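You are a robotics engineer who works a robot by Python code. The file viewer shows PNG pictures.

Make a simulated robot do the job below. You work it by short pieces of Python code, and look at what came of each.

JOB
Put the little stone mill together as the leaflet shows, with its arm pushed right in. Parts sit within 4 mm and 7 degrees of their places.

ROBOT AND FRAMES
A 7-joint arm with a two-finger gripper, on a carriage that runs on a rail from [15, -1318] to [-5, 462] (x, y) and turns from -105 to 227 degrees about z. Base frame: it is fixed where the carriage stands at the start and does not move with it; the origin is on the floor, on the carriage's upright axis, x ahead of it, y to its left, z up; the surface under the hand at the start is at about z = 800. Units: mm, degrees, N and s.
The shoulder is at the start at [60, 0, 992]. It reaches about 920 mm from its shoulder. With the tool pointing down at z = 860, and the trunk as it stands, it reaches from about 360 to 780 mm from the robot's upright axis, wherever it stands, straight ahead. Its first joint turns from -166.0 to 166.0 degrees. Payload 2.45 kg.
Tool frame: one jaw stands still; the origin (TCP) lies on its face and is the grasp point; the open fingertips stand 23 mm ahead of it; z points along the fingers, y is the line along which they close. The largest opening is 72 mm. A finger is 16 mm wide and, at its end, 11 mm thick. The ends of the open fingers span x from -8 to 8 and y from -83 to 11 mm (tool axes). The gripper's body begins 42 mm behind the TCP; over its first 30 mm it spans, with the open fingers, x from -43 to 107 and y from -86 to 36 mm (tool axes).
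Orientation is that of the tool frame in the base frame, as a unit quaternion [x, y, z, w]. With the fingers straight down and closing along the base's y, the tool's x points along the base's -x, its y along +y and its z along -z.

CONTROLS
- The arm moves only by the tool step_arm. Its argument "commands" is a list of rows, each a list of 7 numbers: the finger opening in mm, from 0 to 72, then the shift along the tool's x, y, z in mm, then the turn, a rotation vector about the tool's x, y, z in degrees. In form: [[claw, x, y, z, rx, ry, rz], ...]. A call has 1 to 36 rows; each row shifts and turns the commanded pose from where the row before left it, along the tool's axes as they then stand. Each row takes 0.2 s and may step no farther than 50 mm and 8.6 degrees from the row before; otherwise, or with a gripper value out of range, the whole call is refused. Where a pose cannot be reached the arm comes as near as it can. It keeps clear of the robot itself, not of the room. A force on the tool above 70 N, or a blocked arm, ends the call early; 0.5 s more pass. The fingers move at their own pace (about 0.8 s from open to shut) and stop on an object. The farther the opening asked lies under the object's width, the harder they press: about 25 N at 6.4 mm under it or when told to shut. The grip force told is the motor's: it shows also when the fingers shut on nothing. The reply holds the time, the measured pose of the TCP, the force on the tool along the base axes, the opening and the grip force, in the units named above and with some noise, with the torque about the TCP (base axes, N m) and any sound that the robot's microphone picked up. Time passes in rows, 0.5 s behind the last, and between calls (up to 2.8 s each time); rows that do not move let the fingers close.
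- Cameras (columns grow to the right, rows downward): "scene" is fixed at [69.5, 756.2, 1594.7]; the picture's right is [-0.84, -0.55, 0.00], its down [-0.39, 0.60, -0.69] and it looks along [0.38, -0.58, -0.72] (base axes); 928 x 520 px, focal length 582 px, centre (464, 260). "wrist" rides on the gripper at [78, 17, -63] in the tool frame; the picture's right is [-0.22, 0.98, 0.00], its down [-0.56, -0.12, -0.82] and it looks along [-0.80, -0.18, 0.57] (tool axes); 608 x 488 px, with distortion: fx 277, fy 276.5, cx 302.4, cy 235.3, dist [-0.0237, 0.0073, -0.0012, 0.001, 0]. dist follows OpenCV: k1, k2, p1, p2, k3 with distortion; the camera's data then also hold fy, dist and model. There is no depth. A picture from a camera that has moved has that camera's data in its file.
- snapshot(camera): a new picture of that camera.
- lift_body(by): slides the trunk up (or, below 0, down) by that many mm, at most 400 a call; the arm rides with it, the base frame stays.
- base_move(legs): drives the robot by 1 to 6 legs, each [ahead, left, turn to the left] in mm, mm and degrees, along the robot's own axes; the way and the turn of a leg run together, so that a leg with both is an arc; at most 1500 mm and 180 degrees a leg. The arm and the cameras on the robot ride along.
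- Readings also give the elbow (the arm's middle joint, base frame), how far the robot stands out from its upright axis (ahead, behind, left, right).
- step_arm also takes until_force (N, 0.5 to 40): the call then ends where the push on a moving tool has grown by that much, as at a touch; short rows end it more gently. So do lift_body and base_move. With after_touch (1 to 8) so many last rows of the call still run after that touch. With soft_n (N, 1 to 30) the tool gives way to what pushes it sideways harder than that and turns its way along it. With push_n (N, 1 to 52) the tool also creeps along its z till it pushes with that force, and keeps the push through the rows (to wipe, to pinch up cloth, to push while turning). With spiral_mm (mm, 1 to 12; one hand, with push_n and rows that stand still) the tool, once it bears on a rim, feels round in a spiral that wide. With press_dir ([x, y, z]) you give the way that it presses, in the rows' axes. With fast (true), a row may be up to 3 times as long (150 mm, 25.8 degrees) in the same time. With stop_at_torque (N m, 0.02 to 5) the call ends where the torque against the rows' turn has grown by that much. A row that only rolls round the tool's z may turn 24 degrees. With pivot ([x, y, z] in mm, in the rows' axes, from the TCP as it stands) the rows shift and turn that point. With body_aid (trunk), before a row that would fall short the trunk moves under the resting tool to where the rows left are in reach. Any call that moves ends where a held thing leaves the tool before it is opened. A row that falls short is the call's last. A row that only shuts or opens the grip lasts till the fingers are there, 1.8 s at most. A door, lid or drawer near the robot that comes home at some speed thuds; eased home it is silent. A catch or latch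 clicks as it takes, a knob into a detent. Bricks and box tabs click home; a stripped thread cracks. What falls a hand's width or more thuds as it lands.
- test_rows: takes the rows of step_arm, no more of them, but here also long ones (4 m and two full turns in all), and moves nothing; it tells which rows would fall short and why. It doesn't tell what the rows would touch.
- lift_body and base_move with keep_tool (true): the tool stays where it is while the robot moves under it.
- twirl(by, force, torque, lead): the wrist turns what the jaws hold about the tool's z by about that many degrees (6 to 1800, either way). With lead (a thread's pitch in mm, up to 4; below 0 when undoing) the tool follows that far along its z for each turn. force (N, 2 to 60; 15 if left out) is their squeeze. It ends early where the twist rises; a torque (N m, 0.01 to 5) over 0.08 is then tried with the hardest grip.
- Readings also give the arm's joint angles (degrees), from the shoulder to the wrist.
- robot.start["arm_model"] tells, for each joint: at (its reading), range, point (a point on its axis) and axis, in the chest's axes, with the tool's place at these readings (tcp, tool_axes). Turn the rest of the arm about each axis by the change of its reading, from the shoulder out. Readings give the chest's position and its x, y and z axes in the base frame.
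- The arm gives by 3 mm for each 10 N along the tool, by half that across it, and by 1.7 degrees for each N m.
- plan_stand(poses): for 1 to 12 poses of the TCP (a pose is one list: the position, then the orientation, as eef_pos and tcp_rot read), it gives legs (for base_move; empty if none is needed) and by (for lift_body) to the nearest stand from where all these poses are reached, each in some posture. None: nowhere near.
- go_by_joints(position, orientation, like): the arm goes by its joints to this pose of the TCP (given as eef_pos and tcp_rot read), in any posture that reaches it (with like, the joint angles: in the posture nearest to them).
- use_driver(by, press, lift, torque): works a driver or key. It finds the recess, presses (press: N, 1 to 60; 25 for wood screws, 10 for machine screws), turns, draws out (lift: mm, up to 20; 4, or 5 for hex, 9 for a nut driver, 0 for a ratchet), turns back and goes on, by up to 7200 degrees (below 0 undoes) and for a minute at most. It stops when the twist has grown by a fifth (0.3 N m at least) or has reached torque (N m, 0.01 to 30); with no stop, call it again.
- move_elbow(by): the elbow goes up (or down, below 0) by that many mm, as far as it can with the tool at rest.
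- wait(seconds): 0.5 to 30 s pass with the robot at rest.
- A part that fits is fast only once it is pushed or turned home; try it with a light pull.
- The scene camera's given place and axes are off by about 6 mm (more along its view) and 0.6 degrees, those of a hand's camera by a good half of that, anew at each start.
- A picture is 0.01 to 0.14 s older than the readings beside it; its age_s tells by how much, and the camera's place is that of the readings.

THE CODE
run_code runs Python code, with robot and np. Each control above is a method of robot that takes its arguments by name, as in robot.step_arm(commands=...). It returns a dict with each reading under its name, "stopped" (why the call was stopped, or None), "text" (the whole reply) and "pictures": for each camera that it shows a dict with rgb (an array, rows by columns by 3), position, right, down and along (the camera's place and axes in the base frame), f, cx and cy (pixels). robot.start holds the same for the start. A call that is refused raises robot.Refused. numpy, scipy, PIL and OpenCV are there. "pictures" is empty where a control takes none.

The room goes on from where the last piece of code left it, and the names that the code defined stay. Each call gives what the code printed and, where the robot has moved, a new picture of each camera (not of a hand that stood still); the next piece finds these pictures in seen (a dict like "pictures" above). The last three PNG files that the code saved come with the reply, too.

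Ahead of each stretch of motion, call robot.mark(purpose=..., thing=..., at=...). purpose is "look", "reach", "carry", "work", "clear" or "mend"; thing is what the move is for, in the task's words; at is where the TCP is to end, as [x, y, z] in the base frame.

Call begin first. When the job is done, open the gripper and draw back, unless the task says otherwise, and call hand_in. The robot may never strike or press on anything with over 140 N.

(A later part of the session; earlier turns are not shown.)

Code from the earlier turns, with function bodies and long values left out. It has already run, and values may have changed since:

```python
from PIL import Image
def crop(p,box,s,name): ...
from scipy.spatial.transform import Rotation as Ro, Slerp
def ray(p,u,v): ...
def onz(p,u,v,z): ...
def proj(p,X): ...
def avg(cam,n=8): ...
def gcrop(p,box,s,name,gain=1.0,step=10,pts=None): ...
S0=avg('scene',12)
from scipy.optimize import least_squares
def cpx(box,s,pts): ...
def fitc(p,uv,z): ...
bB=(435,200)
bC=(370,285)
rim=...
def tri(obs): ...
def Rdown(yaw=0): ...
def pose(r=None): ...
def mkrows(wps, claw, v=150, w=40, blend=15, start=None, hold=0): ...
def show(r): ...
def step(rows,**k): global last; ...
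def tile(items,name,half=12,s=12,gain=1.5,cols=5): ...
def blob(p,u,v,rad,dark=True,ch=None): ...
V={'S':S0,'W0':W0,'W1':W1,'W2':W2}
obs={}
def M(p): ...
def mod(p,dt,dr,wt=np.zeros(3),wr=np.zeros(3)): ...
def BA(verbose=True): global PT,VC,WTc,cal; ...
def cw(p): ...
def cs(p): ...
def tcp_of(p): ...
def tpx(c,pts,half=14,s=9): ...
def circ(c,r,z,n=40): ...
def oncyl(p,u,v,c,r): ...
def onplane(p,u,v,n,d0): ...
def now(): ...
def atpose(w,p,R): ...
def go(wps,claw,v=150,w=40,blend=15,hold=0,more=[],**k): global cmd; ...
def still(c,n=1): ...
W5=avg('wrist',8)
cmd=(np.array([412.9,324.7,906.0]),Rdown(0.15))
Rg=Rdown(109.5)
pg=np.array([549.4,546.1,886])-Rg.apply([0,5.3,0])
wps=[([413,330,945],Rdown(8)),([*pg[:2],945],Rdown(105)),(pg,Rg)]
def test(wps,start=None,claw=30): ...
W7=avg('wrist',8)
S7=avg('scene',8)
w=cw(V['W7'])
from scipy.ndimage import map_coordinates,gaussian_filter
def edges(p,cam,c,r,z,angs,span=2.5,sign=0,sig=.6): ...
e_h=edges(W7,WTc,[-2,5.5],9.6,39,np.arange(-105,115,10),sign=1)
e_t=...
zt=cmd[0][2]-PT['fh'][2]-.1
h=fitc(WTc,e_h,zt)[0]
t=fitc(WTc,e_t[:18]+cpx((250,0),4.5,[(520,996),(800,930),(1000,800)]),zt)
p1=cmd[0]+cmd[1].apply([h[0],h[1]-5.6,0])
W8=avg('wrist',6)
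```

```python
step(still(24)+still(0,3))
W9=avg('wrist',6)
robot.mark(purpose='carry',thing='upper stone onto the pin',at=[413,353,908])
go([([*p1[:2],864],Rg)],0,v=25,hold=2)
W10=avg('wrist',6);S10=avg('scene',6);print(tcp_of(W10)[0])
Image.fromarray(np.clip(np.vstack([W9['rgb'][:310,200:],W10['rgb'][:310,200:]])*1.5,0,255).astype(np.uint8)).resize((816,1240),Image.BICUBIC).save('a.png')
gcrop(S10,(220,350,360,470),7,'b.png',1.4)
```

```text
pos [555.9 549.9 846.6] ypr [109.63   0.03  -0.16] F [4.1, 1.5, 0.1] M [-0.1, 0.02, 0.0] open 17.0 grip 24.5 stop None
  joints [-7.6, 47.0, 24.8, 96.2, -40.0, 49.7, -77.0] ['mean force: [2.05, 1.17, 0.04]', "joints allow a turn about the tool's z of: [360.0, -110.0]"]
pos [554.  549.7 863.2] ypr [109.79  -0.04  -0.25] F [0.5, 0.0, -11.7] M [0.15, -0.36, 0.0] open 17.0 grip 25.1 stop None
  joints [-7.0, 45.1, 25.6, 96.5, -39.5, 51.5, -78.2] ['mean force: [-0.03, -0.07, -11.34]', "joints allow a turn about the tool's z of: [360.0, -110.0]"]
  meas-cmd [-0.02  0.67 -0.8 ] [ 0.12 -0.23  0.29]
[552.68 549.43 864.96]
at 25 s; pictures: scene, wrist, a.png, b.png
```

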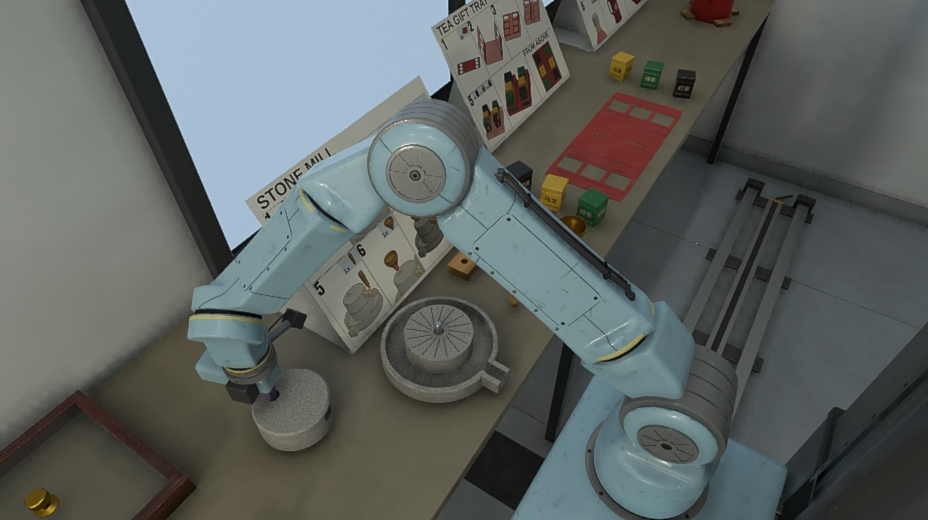

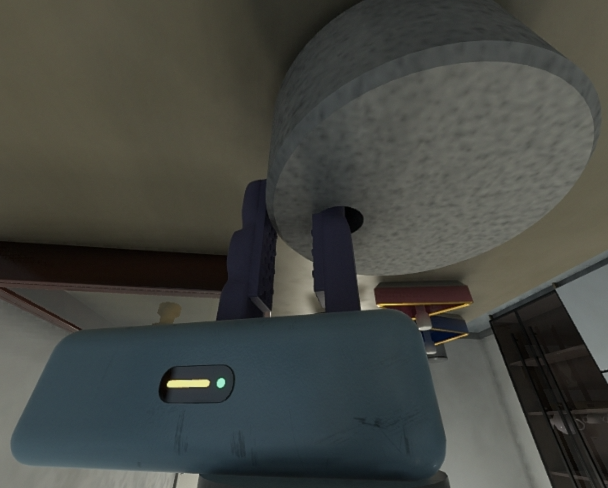

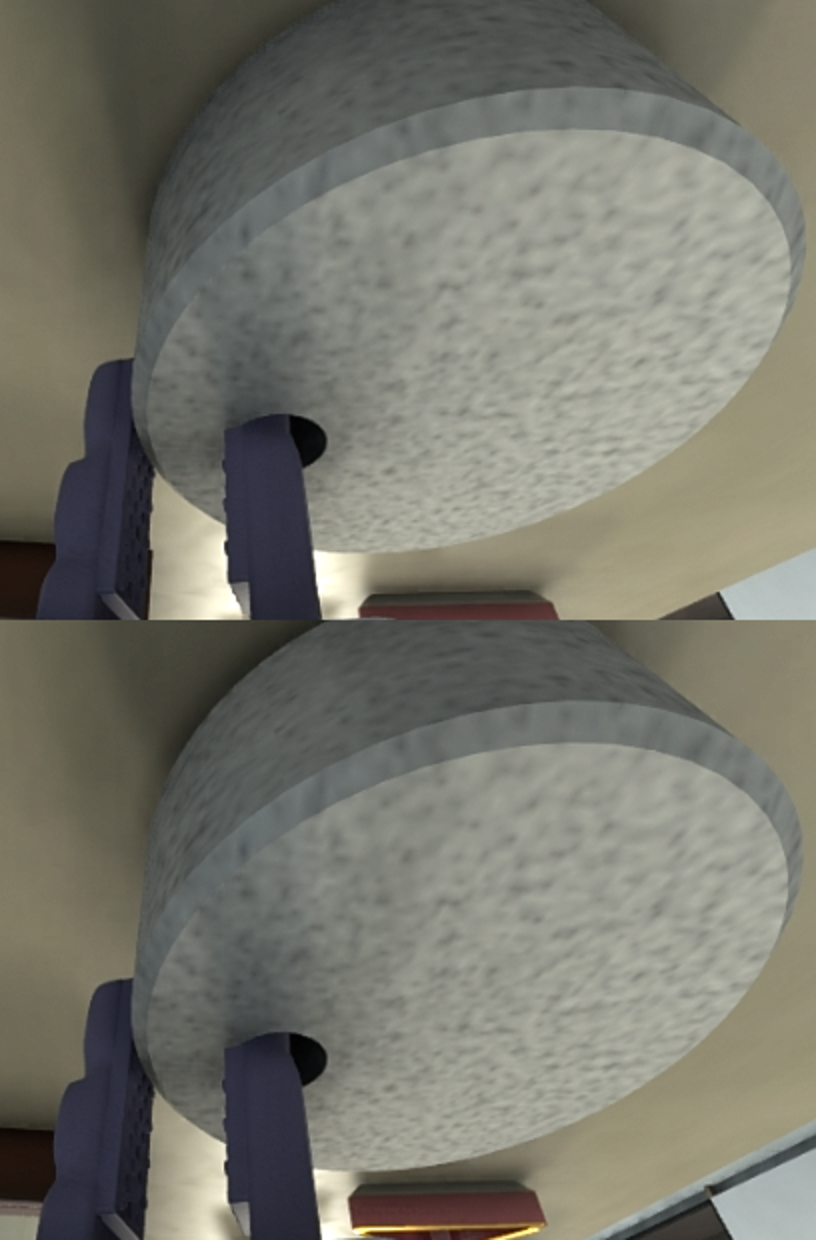

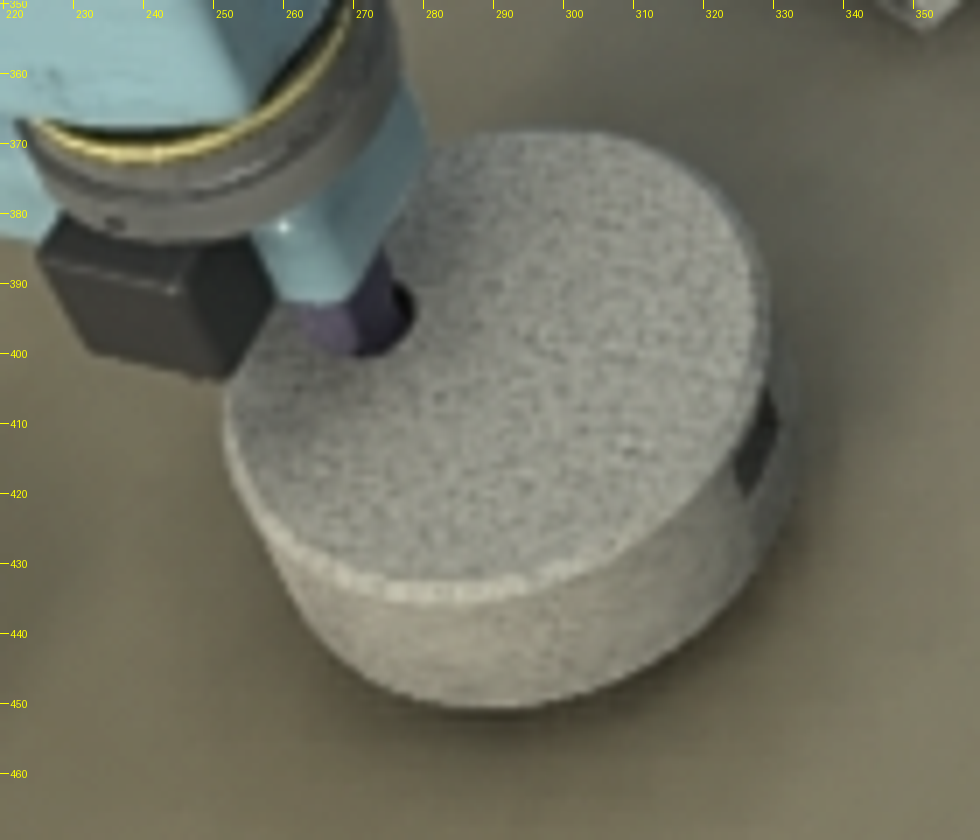

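```python
def fit3(cam,uv,r,x0,prior=None):
    def f(q):
        n=np.array([q[3],q[4],1.]);n/=np.linalg.norm(n)
        res=[np.linalg.norm(onplane(cam,u,v,n,n@q[:3])-q[:3])-r for u,v in uv]
        if prior: res+=prior(q)
        return res
    s=least_squares(f,[*x0,0,0],loss='soft_l1',f_scale=.2);return s.x[:3],np.degrees(s.x[3:]),np.std(s.fun)
def stone_edges(W,c,z):
    return edges(W,WTc,c,51.5,z,np.arange(-110,75,6),sign=-1,span=2)+edges(W,WTc,c,51.5,z,np.arange(110,200,6),span=2.5)
e8=stone_edges(W8,[0.3,34],0.2);print(fitc(WTc,e8,0.0),fit3(WTc,e8,51.5,[0,34,0]))
e9=stone_edges(W9,[0.3,37],0.2);print(fitc(WTc,e9,0.0),fit3(WTc,e9,51.5,[0,37,0]))
e10=stone_edges(W10,[0.3,37],1.);print(fitc(WTc,e10,0.8),fit3(WTc,e10,51.5,[0,37,0]))
eh8=edges(W8,WTc,[0,5.6],9.7,0,np.r_[np.arange(-130,-35,10),np.arange(45,115,10)],sign=1,span=1.5);print(fitc(WTc,eh8,0))
eh=edges(W10,WTc,[0,8.8],9.7,.5,np.arange(20,130,8),sign=1,span=1.5);print(fitc(WTc,eh,.5))
gcrop(W10,(240,20,608,290),3.5,'a.png',1.6,20,e10+eh)
Sc=VC['S']
bc=PT['bh']
for z in(832,834,836):
    q=np.array([onz(Sc,*cpx(bC,8,[pt])[0],z)[:2] for pt in[(895,718),(1030,800),(1117,670),(990,595)]]);e=(q[1]+q[2])/2-bc[:2];print(z,np.degrees(np.arctan2(e[1],e[0]))%360,fitc(Sc,rim[1:5],z)[0])
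def spout(a,z):
    R=Ro.from_euler('z',a,degrees=True);return np.array([R.apply([x,y,0])+[bc[0],bc[1],z] for x in np.linspace(93,121,10) for y in(-17,17)])
gcrop(S0,(440,330,520,410),12,'b.png',1.4,10,proj(Sc,np.vstack([spout(180,834),circ(bc,94.5,834,120),circ(bc,87,834,120)])))
```

```text
(array([ 0.06, 33.8 , 51.81]), np.float64(0.2318574907514514)) (array([ 0.66, 33.7 , -0.55]), array([ 0.08, -0.07]), np.float64(0.2284297693728129))
(array([ 0.25, 37.35, 51.39]), np.float64(1.0014698673910503)) (array([ 0.44, 37.52, -0.88]), array([ 0.56, -0.5 ]), np.float64(1.0088956397541675))
(array([-0.62, 37.82, 52.12]), np.float64(0.4149761409757999)) (array([ 0.65, 37.66, -0.48]), array([ 0.2 , -0.62]), np.float64(0.34411043685917153))
(array([-0.16,  5.77,  9.67]), np.float64(0.10194274402039001))
(array([-0.85,  9.78,  9.77]), np.float64(0.07435058746529445))
832 181.01435786111824 [416.37 315.46  99.05]
834 180.46613013805427 [415.46 316.61  98.79]
836 179.92305770830387 [414.56 317.76  98.53]
at 25 s; pictures: a.png, b.png
```

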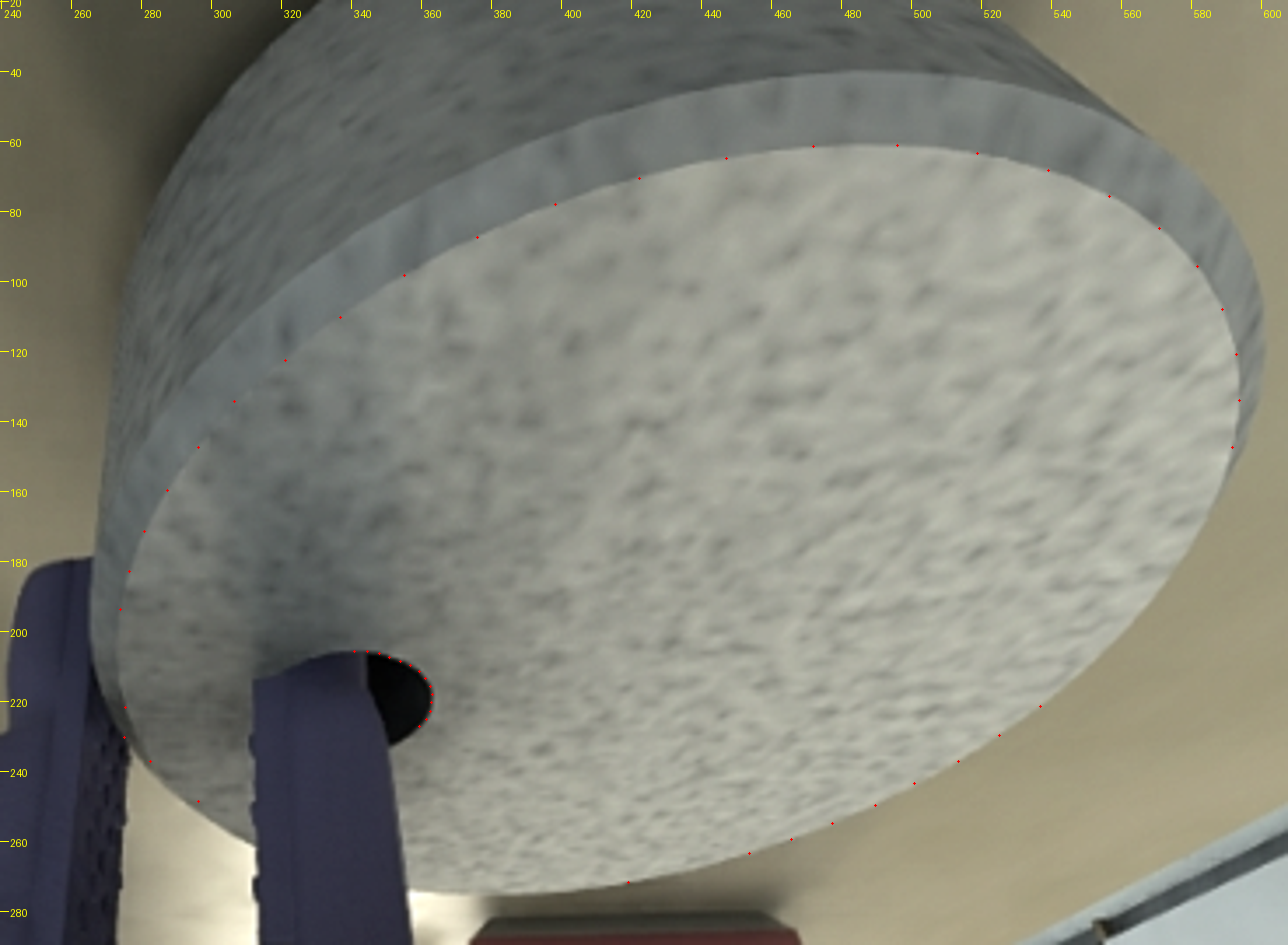

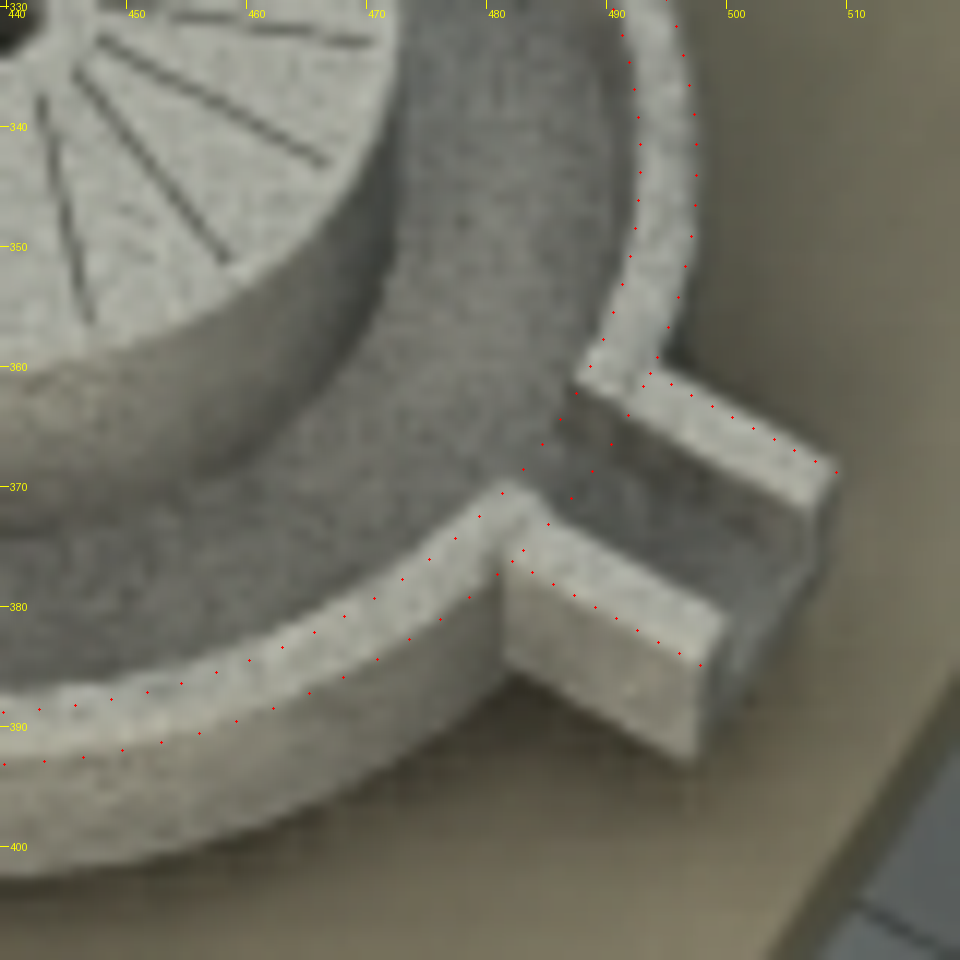

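```python
Rs=Rdown(179);ps_=PT['bh']+[.2,0,0]-Rs.apply([.4,37.1,0]);print(ps_)
wps=[([548,546,930],Rdown(111)),([470,470,946],Rdown(148)),([*ps_[:2],946],Rs),([*ps_[:2],934],Rs)]
print(robot.test_rows(commands=mkrows(wps,0,v=90,w=25,start=cmd))['text'])
go(wps,0,v=90,w=25,blend=8,hold=2)
W11=avg('wrist',8);S11=avg('scene',8);print(tcp_of(W11)[0]-cmd[0])
e11=stone_edges(W11,[0.3,37.5],0.5);print(fit3(WTc,e11,51.6,[0,37,0]))
w=cw(atpose(W11,*cmd))
gcrop(W11,(130,0,608,310),2.8,'a.png',1.6,20,proj(w,np.vstack([circ(bc,94.5,834,120),circ(bc,54.7,863,80),spout(180,834)])))
gcrop(S11,(375,255,515,405),8,'b.png',1.4,10,proj(Sc,np.vstack([circ(bc,54.7,863,80),circ(bc,54.7,889,80),circ(bc,51.6,934,80)])))
```

```text
[411.83 357.12 863.09]
every row is in reach
pos [413.2 357.1 933.6] ypr [178.97   0.     0.  ] F [0.6, 0.2, -10.9] M [0.44, 0.02, 0.02] open 17.0 grip 24.6 stop None
  joints [35.4, 23.0, 48.3, 131.3, -40.1, 42.5, -155.0] ['mean force: [0.33, -0.24, -11.53]', "joints allow a turn about the tool's z of: [360.0, -40.0]"]
  meas-cmd [ 1.37 -0.02 -0.4 ] [-0.   -0.   -0.03]
[-1.22 -0.57 -0.86]
(array([ 0.75, 37.62, -0.6 ]), array([ 0.46, -1.06]), np.float64(0.749984671397735))
at 30 s; pictures: scene, wrist, a.png, b.png
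```

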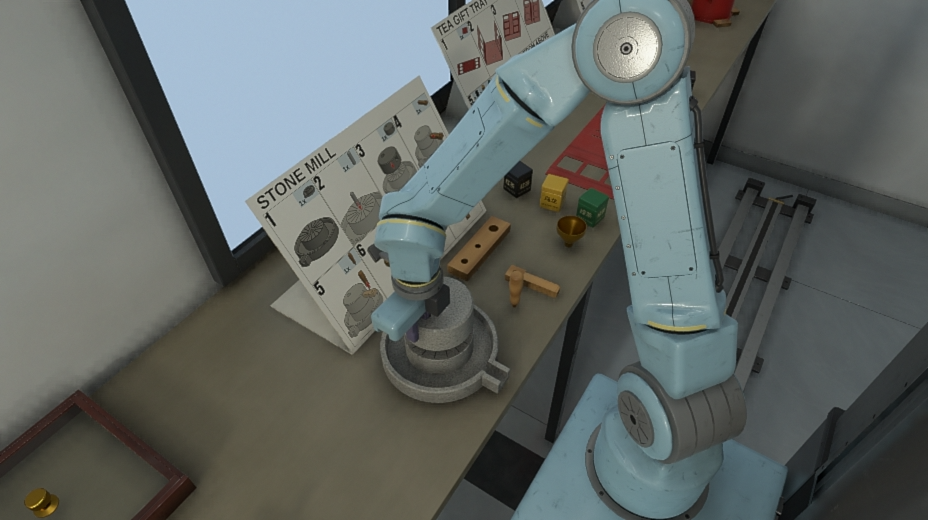

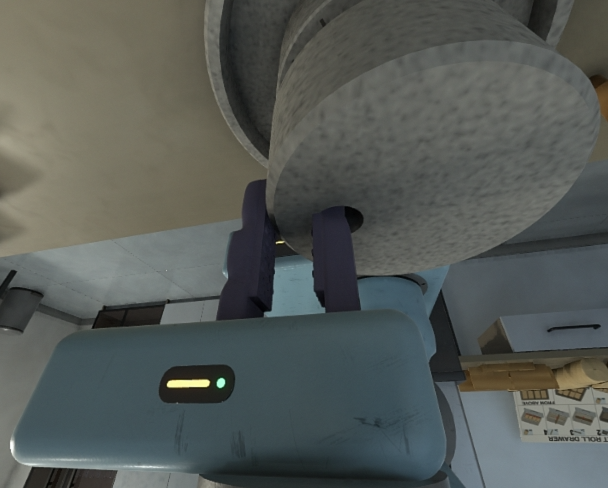

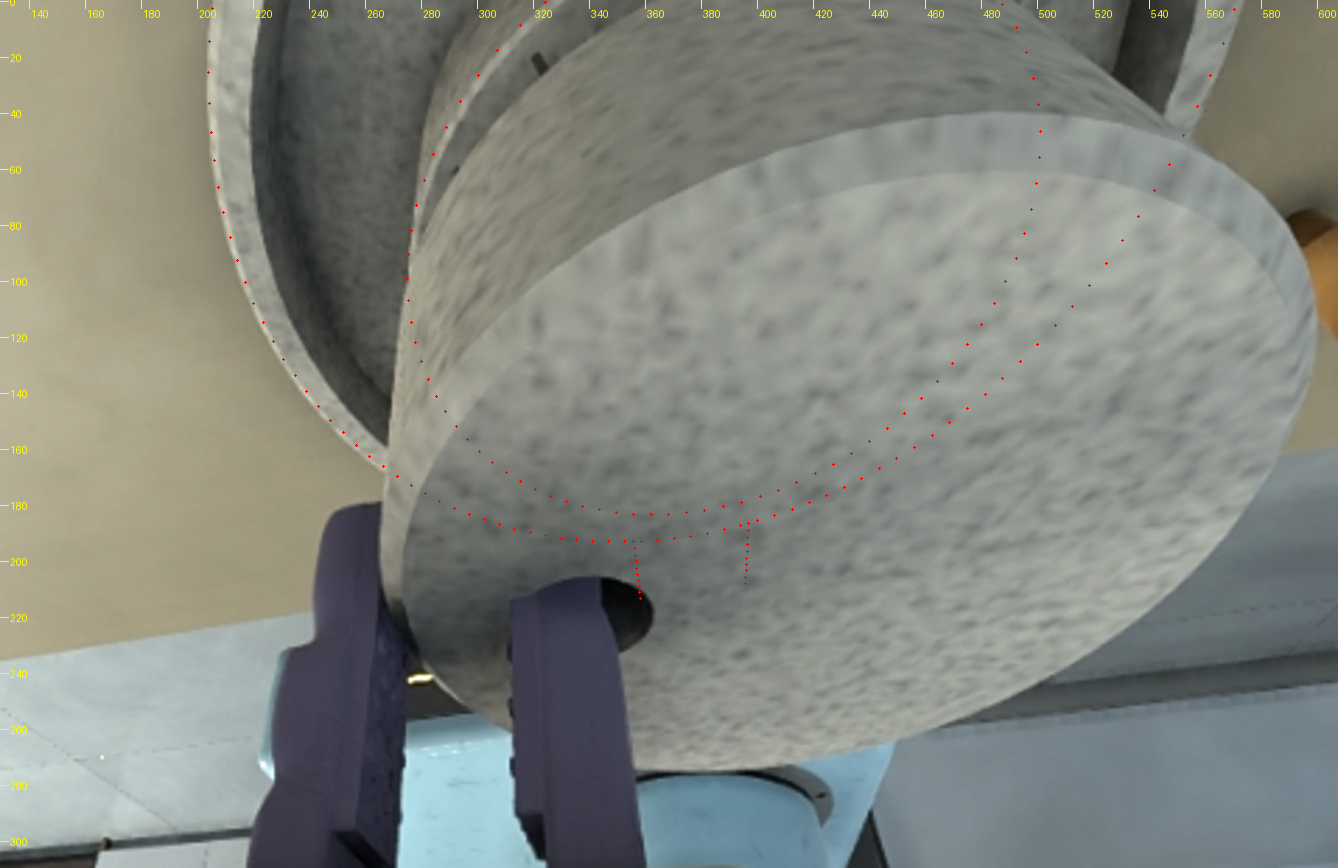

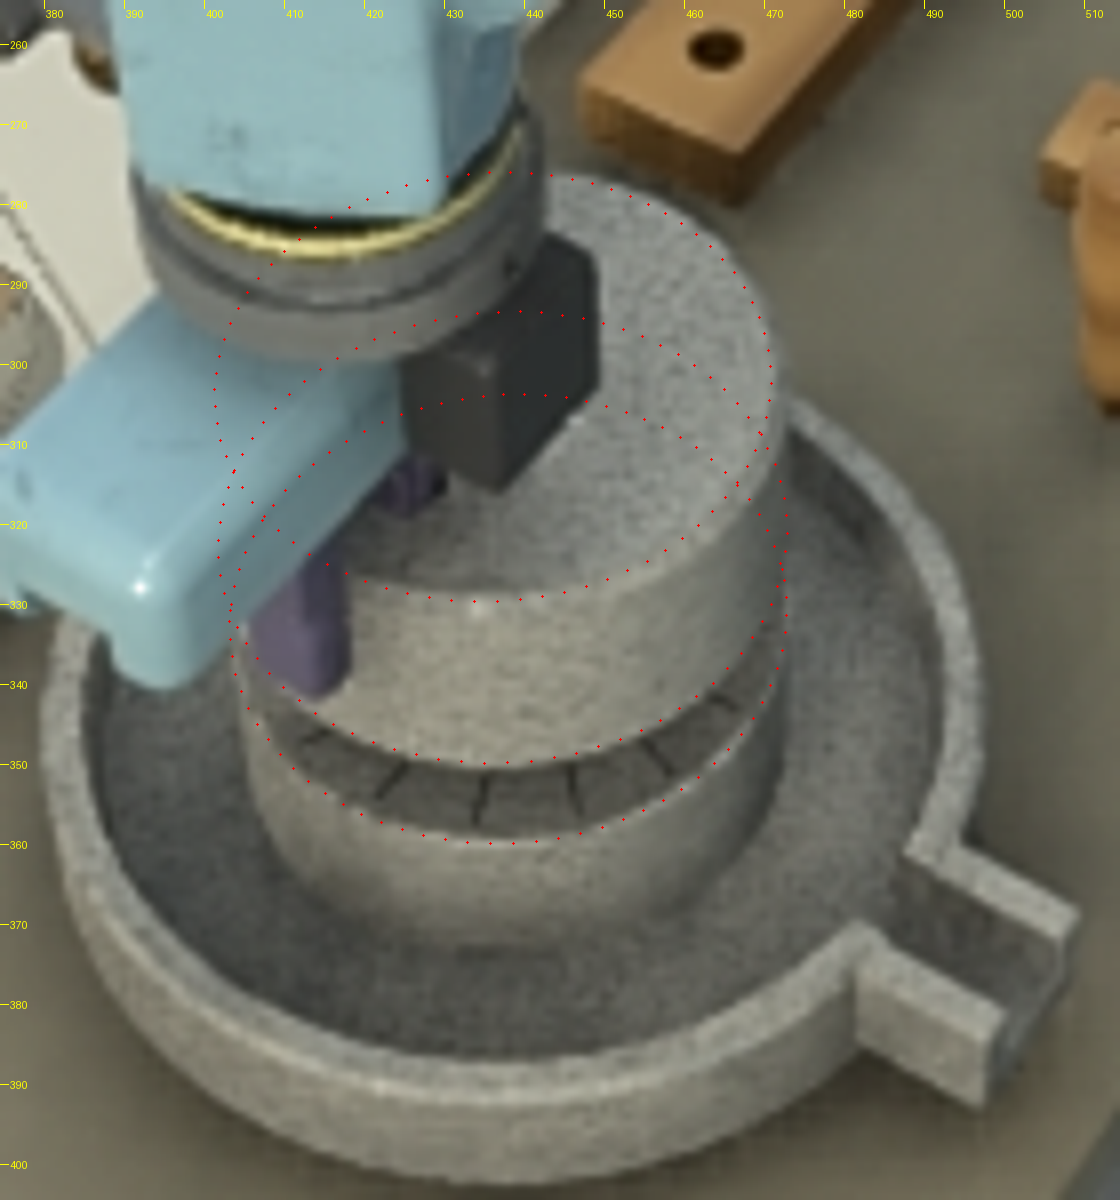

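```python
go([([ps_[0]+.2,ps_[1]+.2,906],Rs)],0,v=12,until_force=9)
W12=avg('wrist',6);S12=avg('scene',6);print(tcp_of(W12)[0])
gcrop(S12,(375,255,515,405),8,'b.png',1.4,10,proj(Sc,np.vstack([circ(bc,54.7,863,80),circ(bc,51.6,908,80)])))
```

```text
pos [412.2 356.9 909.4] ypr [178.97   0.     0.34] F [-0.8, 0.3, -9.6] M [0.36, -0.06, -0.03] open 17.0 grip 25.2 stop stopped in row 14: the force on the tool changed by as much as was asked; the commanded pose now lies on the row's line, as far along as the tool got
  joints [31.3, 25.6, 44.2, 132.8, -44.2, 38.5, -148.7] ["joints allow a turn about the tool's z of: [360.0, -40.0]", "stopped in row 14: the force on the tool changed by as much as was asked; the commanded pose now lies on the row's line, as far along as the tool got"]
[411.1  356.69 911.02]
at 33 s; pictures: scene, wrist, b.png
```

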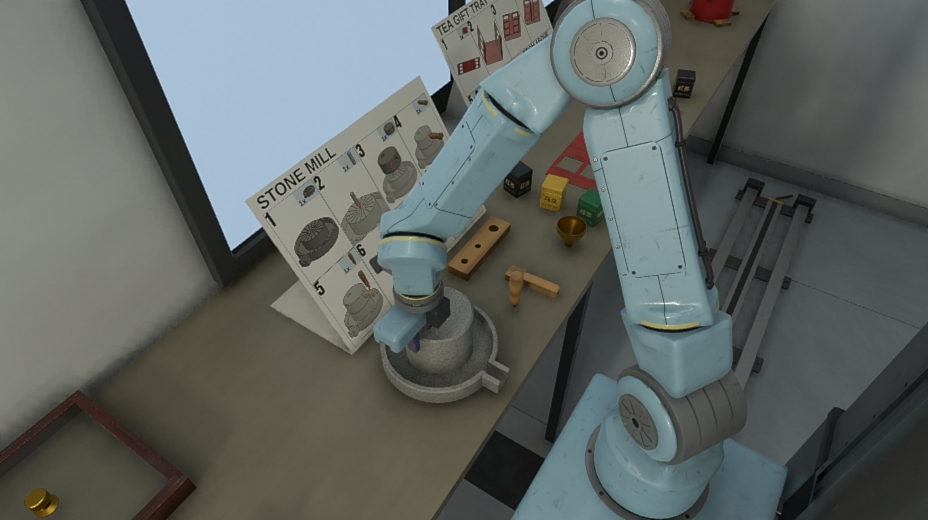

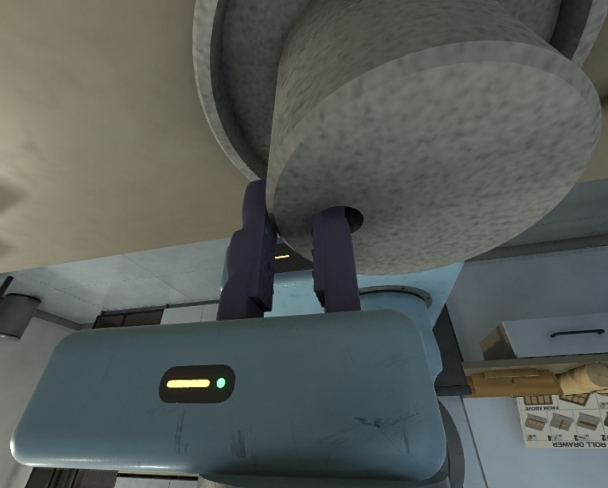

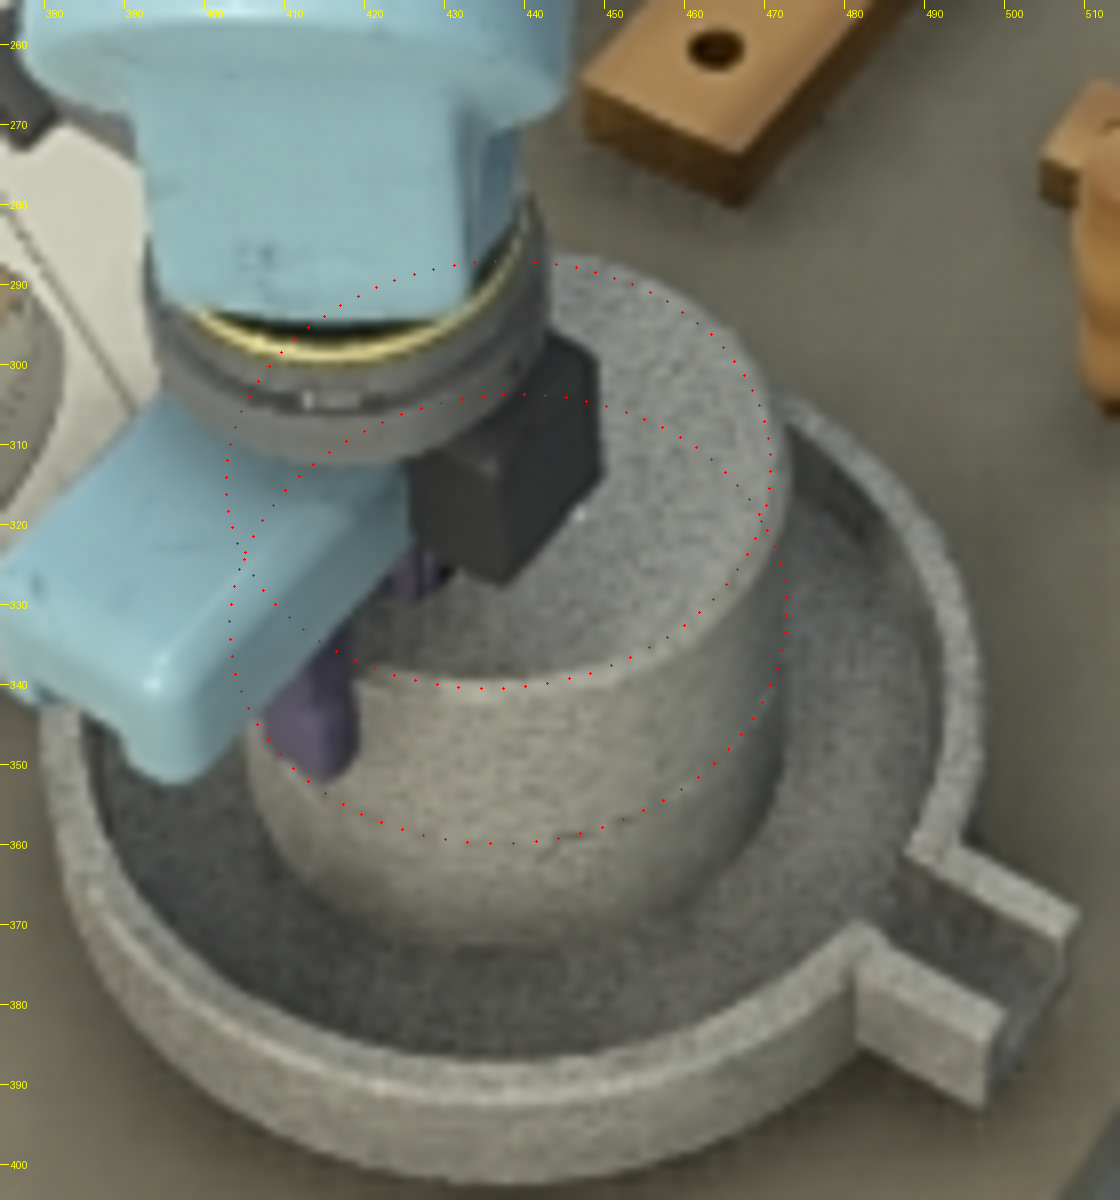

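```python
cmd=(np.array([ps_[0]+.2,ps_[1]+.2,910.2]),Rs)
go([([cmd[0][0],cmd[0][1],908.8],Rs)],0,v=8)
robot.mark(purpose='clear',thing='upper stone',at=[412,354,950])
step(still(22)+still(30))
go([([412,354.2,909.5],Rs),([412,354.2,948],Rs)],30,v=35,blend=1)
W13=avg('wrist',6);S13=avg('scene',6);print(tcp_of(W13)[0]-cmd[0]);V['W13']=atpose(W13,*cmd)
for n,(pt,z) in dict(a=((560,598),818),b=((618,517),818),c=((735,565),818),d=((945,740),818),e=((985,678),818),f=((710,640),818),g=((735,578),818),h=((960,783),803),i=((563,640),803)).items(): print('arm',n,onz(Sc,*cpx(bB,8,[pt])[0],z))
hb=onz(Sc,513.8,304.6,803);print('handle foot',hb)
for z in(870,875,880,885):print(z,onz(Sc,515.6,274.6,z))
print('funnel foot',onz(Sc,568.3,244,803))
for z in(845,850,855):print(z,onz(Sc,571.2,224.8,z),np.linalg.norm(onz(Sc,556.3,224.8,z)-onz(Sc,586,224.8,z)))
gcrop(W5,(0,30,80,170),8,'a.png',1.6,10)
```

```text
pos [412.6 356.6 909.3] ypr [179.2    0.12   0.46] F [-1.5, 1.7, -7.3] M [0.2, 0.06, -0.07] open 17.0 grip 25.0 stop None
  joints [31.4, 25.7, 44.2, 132.8, -44.4, 38.3, -149.0] ["joints allow a turn about the tool's z of: [360.0, -40.0]"]
  meas-cmd [ 0.57 -0.72  0.5 ] [-0.46 -0.11  0.2 ]
pos [412.7 356.6 909.8] ypr [179.2    0.23   0.11] F [0.1, 0.2, 0.5] M [-0.02, -0.03, 0.0] open 29.6 grip 0.0 stop None
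  joints [31.5, 25.8, 44.3, 132.7, -44.3, 38.2, -149.0] ['mean force: [-0.12, -0.05, -0.82]', "joints allow a turn about the tool's z of: [360.0, -40.0]"]
pos [413.8 352.7 946.9] ypr [179.2    0.23   0.11] F [-0.7, -0.6, 0.9] M [-0.01, -0.01, 0.01] open 29.6 grip 0.1 stop None
  joints [37.7, 21.4, 50.2, 130.5, -38.7, 44.7, -158.2] ["joints allow a turn about the tool's z of: [360.0, -30.0]"]
  meas-cmd [ 1.8 -1.5 -1.1] [-0.12 -0.23  0.2 ]
[-0.14 -2.06  0.76]
arm a [404.03 123.07 818.  ]
arm b [405.67  93.94 818.  ]
arm c [375.62  92.54 818.  ]
arm d [311.08 113.58 818.  ]
arm e [311.98  92.43 818.  ]
arm f [369.14 115.79 818.  ]
arm g [373.66  96.08 818.  ]
arm h [307.1  110.71 803.  ]
arm i [403.25 121.8  803.  ]
handle foot [359.76 164.63 803.  ]
870 [365.51 155.75 870.  ]
875 [363.48 159.87 875.  ]
880 [361.45 163.99 880.  ]
885 [359.41 168.12 885.  ]
funnel foot [346.76 -25.24 803.  ]
845 [350.63 -34.04 845.  ] 56.48777266982728
850 [348.77 -28.8  850.  ] 56.11353401011723
855 [346.9  -23.55 855.  ] 55.739295350407176
at 37 s; pictures: scene, wrist, a.png
```

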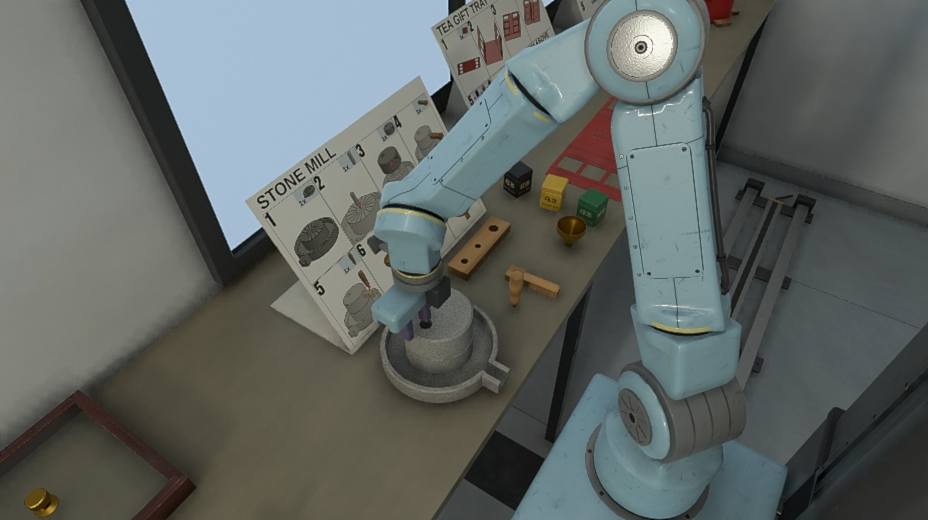

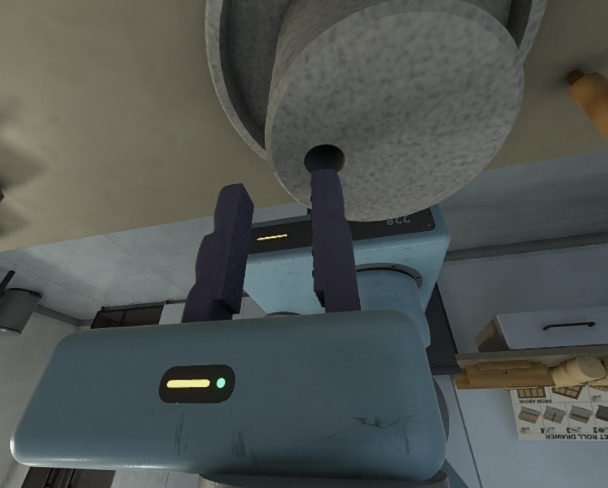

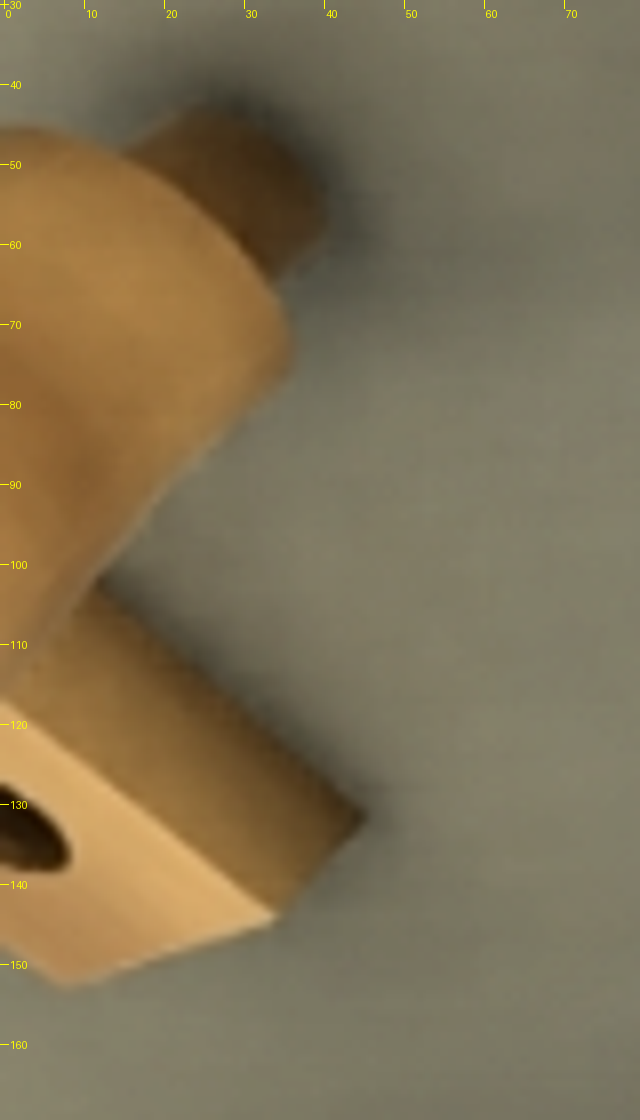

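```python
def boxpts(lo,hi,n=12):
    out=[]
    for ax in range(3):
        o=[i for i in range(3) if i!=ax]
        for a in(lo[o[0]],hi[o[0]]):
            for b in(lo[o[1]],hi[o[1]]):
                for t in np.linspace(lo[ax],hi[ax],n):
                    q=np.zeros(3);q[ax]=t;q[o[0]]=a;q[o[1]]=b;out.append(q)
    return np.array(out)
B=boxpts([-15,-86,-75],[15,30,-42],20)
gcrop(S13,(360,230,480,350),9,'a.png',1.3,10,proj(Sc,cmd[0]+cmd[1].apply(B)))
gcrop(S7,(175,280,315,410),8,'b.png',1.3,10,proj(Sc,pg+Rg.apply(B)))
W5c=VC['W5']
print(tri([(Sc,*cpx(bB,8,[(560,598)])[0]),(W5c,34.3,144)]),tri([(Sc,*cpx(bB,8,[(618,517)])[0]),(W5c,7.8,153)]),tri([(Sc,*cpx(bB,8,[(562,640)])[0]),(W5c,45.8,131.5)]))
for uv in[(20,430),(60,335),(400,312),(445,440),(230,320),(230,468)]: print(uv,onplane(WTc,*uv,[1,0,0],15))
w=cw(V['W13']);eh=edges(W13,WTc,[-2,5.5],9.7,39,np.arange(-105,115,10),sign=1);et=edges(W13,WTc,[-1.5,34],51.6,39,np.arange(-110,60,8),sign=-1)+edges(W13,WTc,[-1.5,34],51.6,39,np.arange(110,195,6))
print(fitc(w,eh,909),fitc(w,et,909))
```

```text
(array([405.04, 121.71, 816.38]), [array([-0.1, -0.1]), array([-0.3, -0.4])]) (array([408.02,  90.41, 813.97]), [array([-0.2, -0.1]), array([-0.6, -0.7])]) (array([406.65, 116.89, 796.88]), [array([-0.2, -0.2]), array([-0.5, -0.8])])
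(20, 430) [ 15.   -78.7  -67.95]
(60, 335) [ 15.   -80.98 -42.79]
(400, 312) [ 15.    24.2  -42.44]
(445, 440) [ 15.    27.82 -68.57]
(230, 320) [ 15.   -21.79 -41.4 ]
(230, 468) [ 15.   -16.64 -73.9 ]
(array([409.96, 348.53,   9.77]), np.float64(0.04380800259819451)) (array([409.39, 319.65,  52.17]), np.float64(0.7360658296372979))
at 37 s; pictures: a.png, b.png
```

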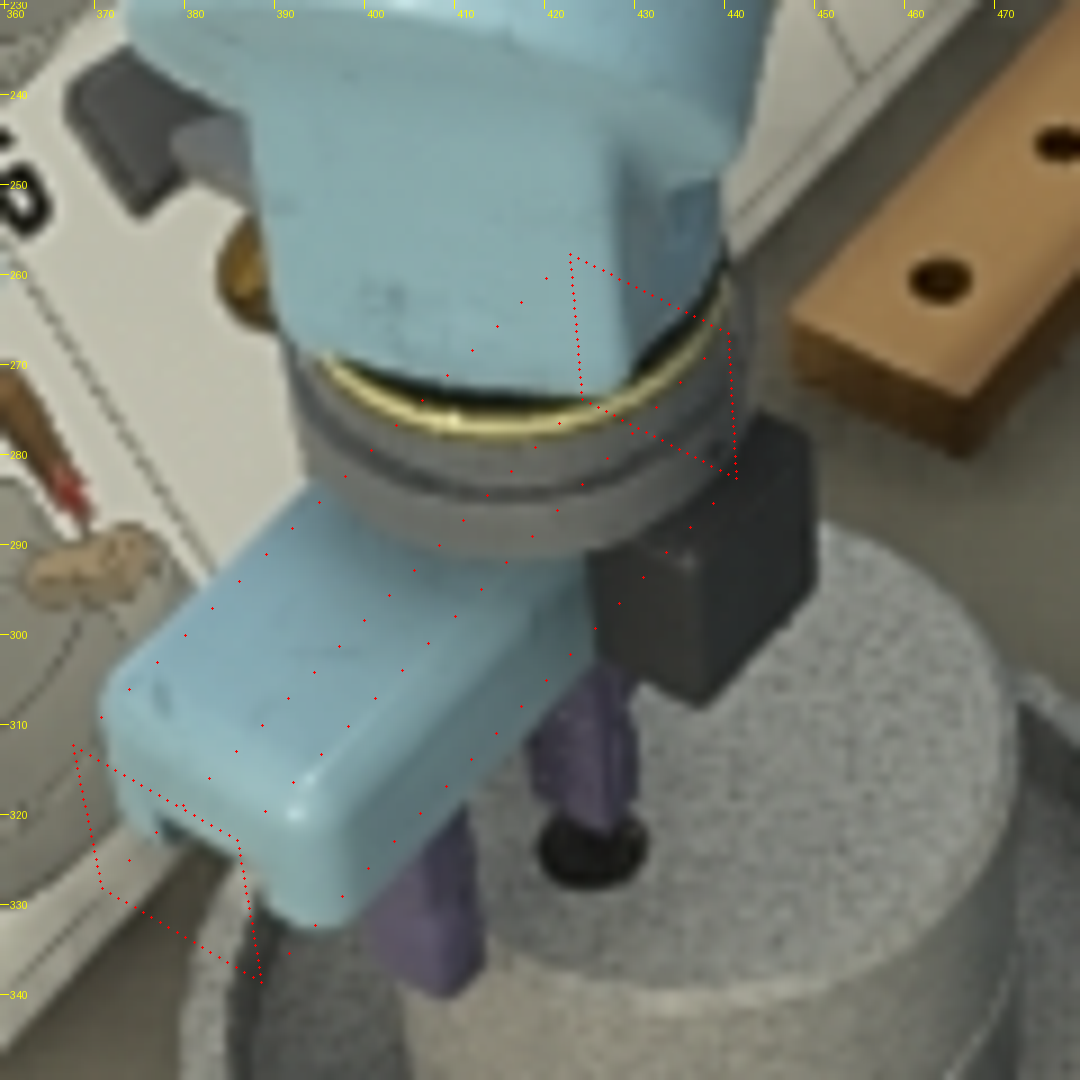

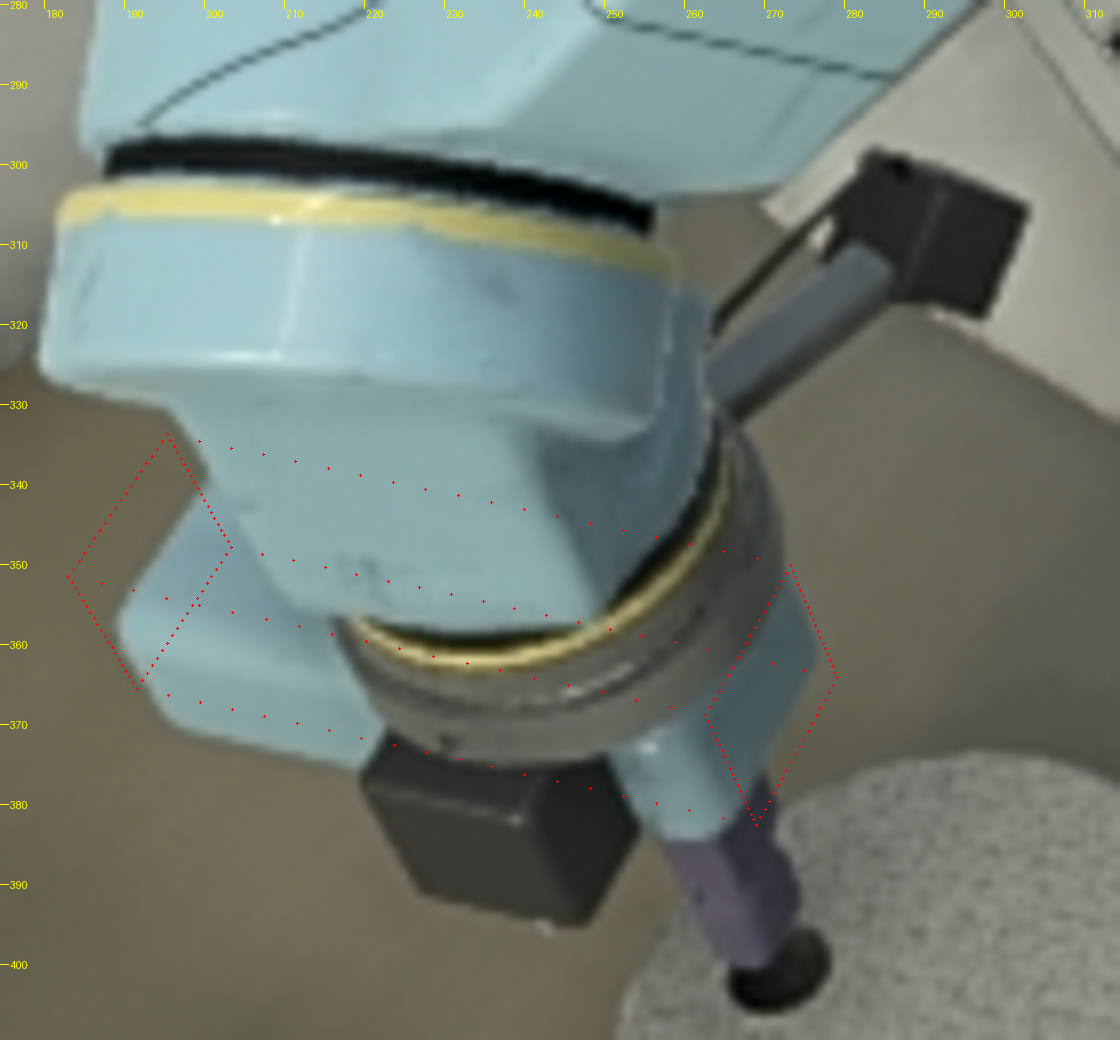

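```python
cmd=(cmd[0]+[.5,-1.0,0],Rdown(179.1))
def Rtilt(yaw,th): return Rdown(yaw)*Ro.from_euler('y',-th,degrees=True)
Ra=Rtilt(182.5,16);print(Ra.as_matrix())
tip=np.array([391,107,806.5]);pa=tip-Ra.apply([0,-16,23]);pre=pa-Ra.apply([0,0,45]);print(pa,pre)
wps=[([418,130,950],Rtilt(182.5,14)),(pre,Ra)]
rows=mkrows(wps,40,v=160,start=cmd);print(robot.test_rows(commands=rows)['text'])
Ri=Rtilt(90,16)
test(wps+[(pa,Ra),(pre,Ra),([420,95,940],Ra),([398,160,930],Ri),([398,200,912],Ri)])
```

```text
[[ 0.96  0.04 -0.28]
 [ 0.04 -1.   -0.01]
 [-0.28  0.   -0.96]]
[398.03  91.29 828.61] [410.42  91.83 871.87]
would fall short: row 7, 8, 9 (row 7: joint 7 at its end (1 is at the shoulder); short by 8.0 mm and 2.0 degrees; another posture of the arm reaches the last pose; with body_aid the robot looks for a place from which the rows are in reach)
would fall short: row 1, 2, 3, 4, 5, 6 (row 1: joint 7 at its end (1 is at the shoulder); short by 52.0 mm and 4.0 degrees; another posture of the arm reaches the last pose; with body_aid the robot looks for a place from which the rows are in reach)
at 37 s; pictures: scene, wrist
```

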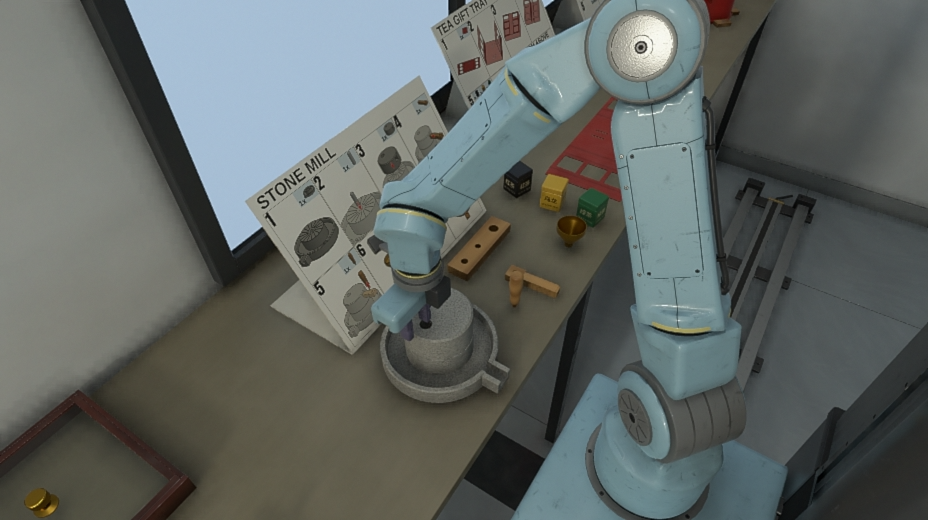

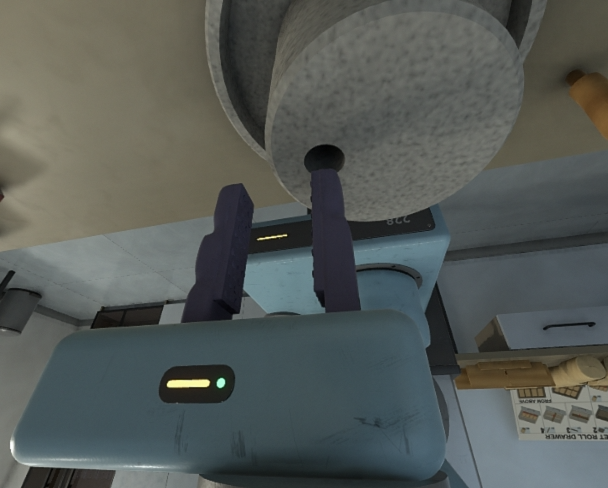

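```python
allw=[([414,100,945],Rtilt(182,12)),(pre,Ra),(pa,Ra),(pre,Ra),([420,95,940],Ra),([398,160,930],Ri),([398,200,912],Ri),([398,200,960],Ri),([348,165,930],Rdown(90)),([348,165,870],Rdown(90)),([400,215,980],Rdown(90)),([330,0,930],Rdown(45)),([327,-5,860],Rdown(45)),([400,370,1000],Rdown(45))]
for dy in(-150,-200,-250):
    print(dy);test([(np.array(p)-[-dy*.011,dy,0],R) for p,R in allw])
```

```text
-150
every row is in reach
-200
every row is in reach
-250
would fall short: row 13, 14 (row 13: joint 4 at its end (1 is at the shoulder); short by 24.0 mm and 0.0 degrees; another posture of the arm reaches the last pose; with body_aid the robot looks for a place from which the rows are in reach)
at 37 s; pictures: scene, wrist
```

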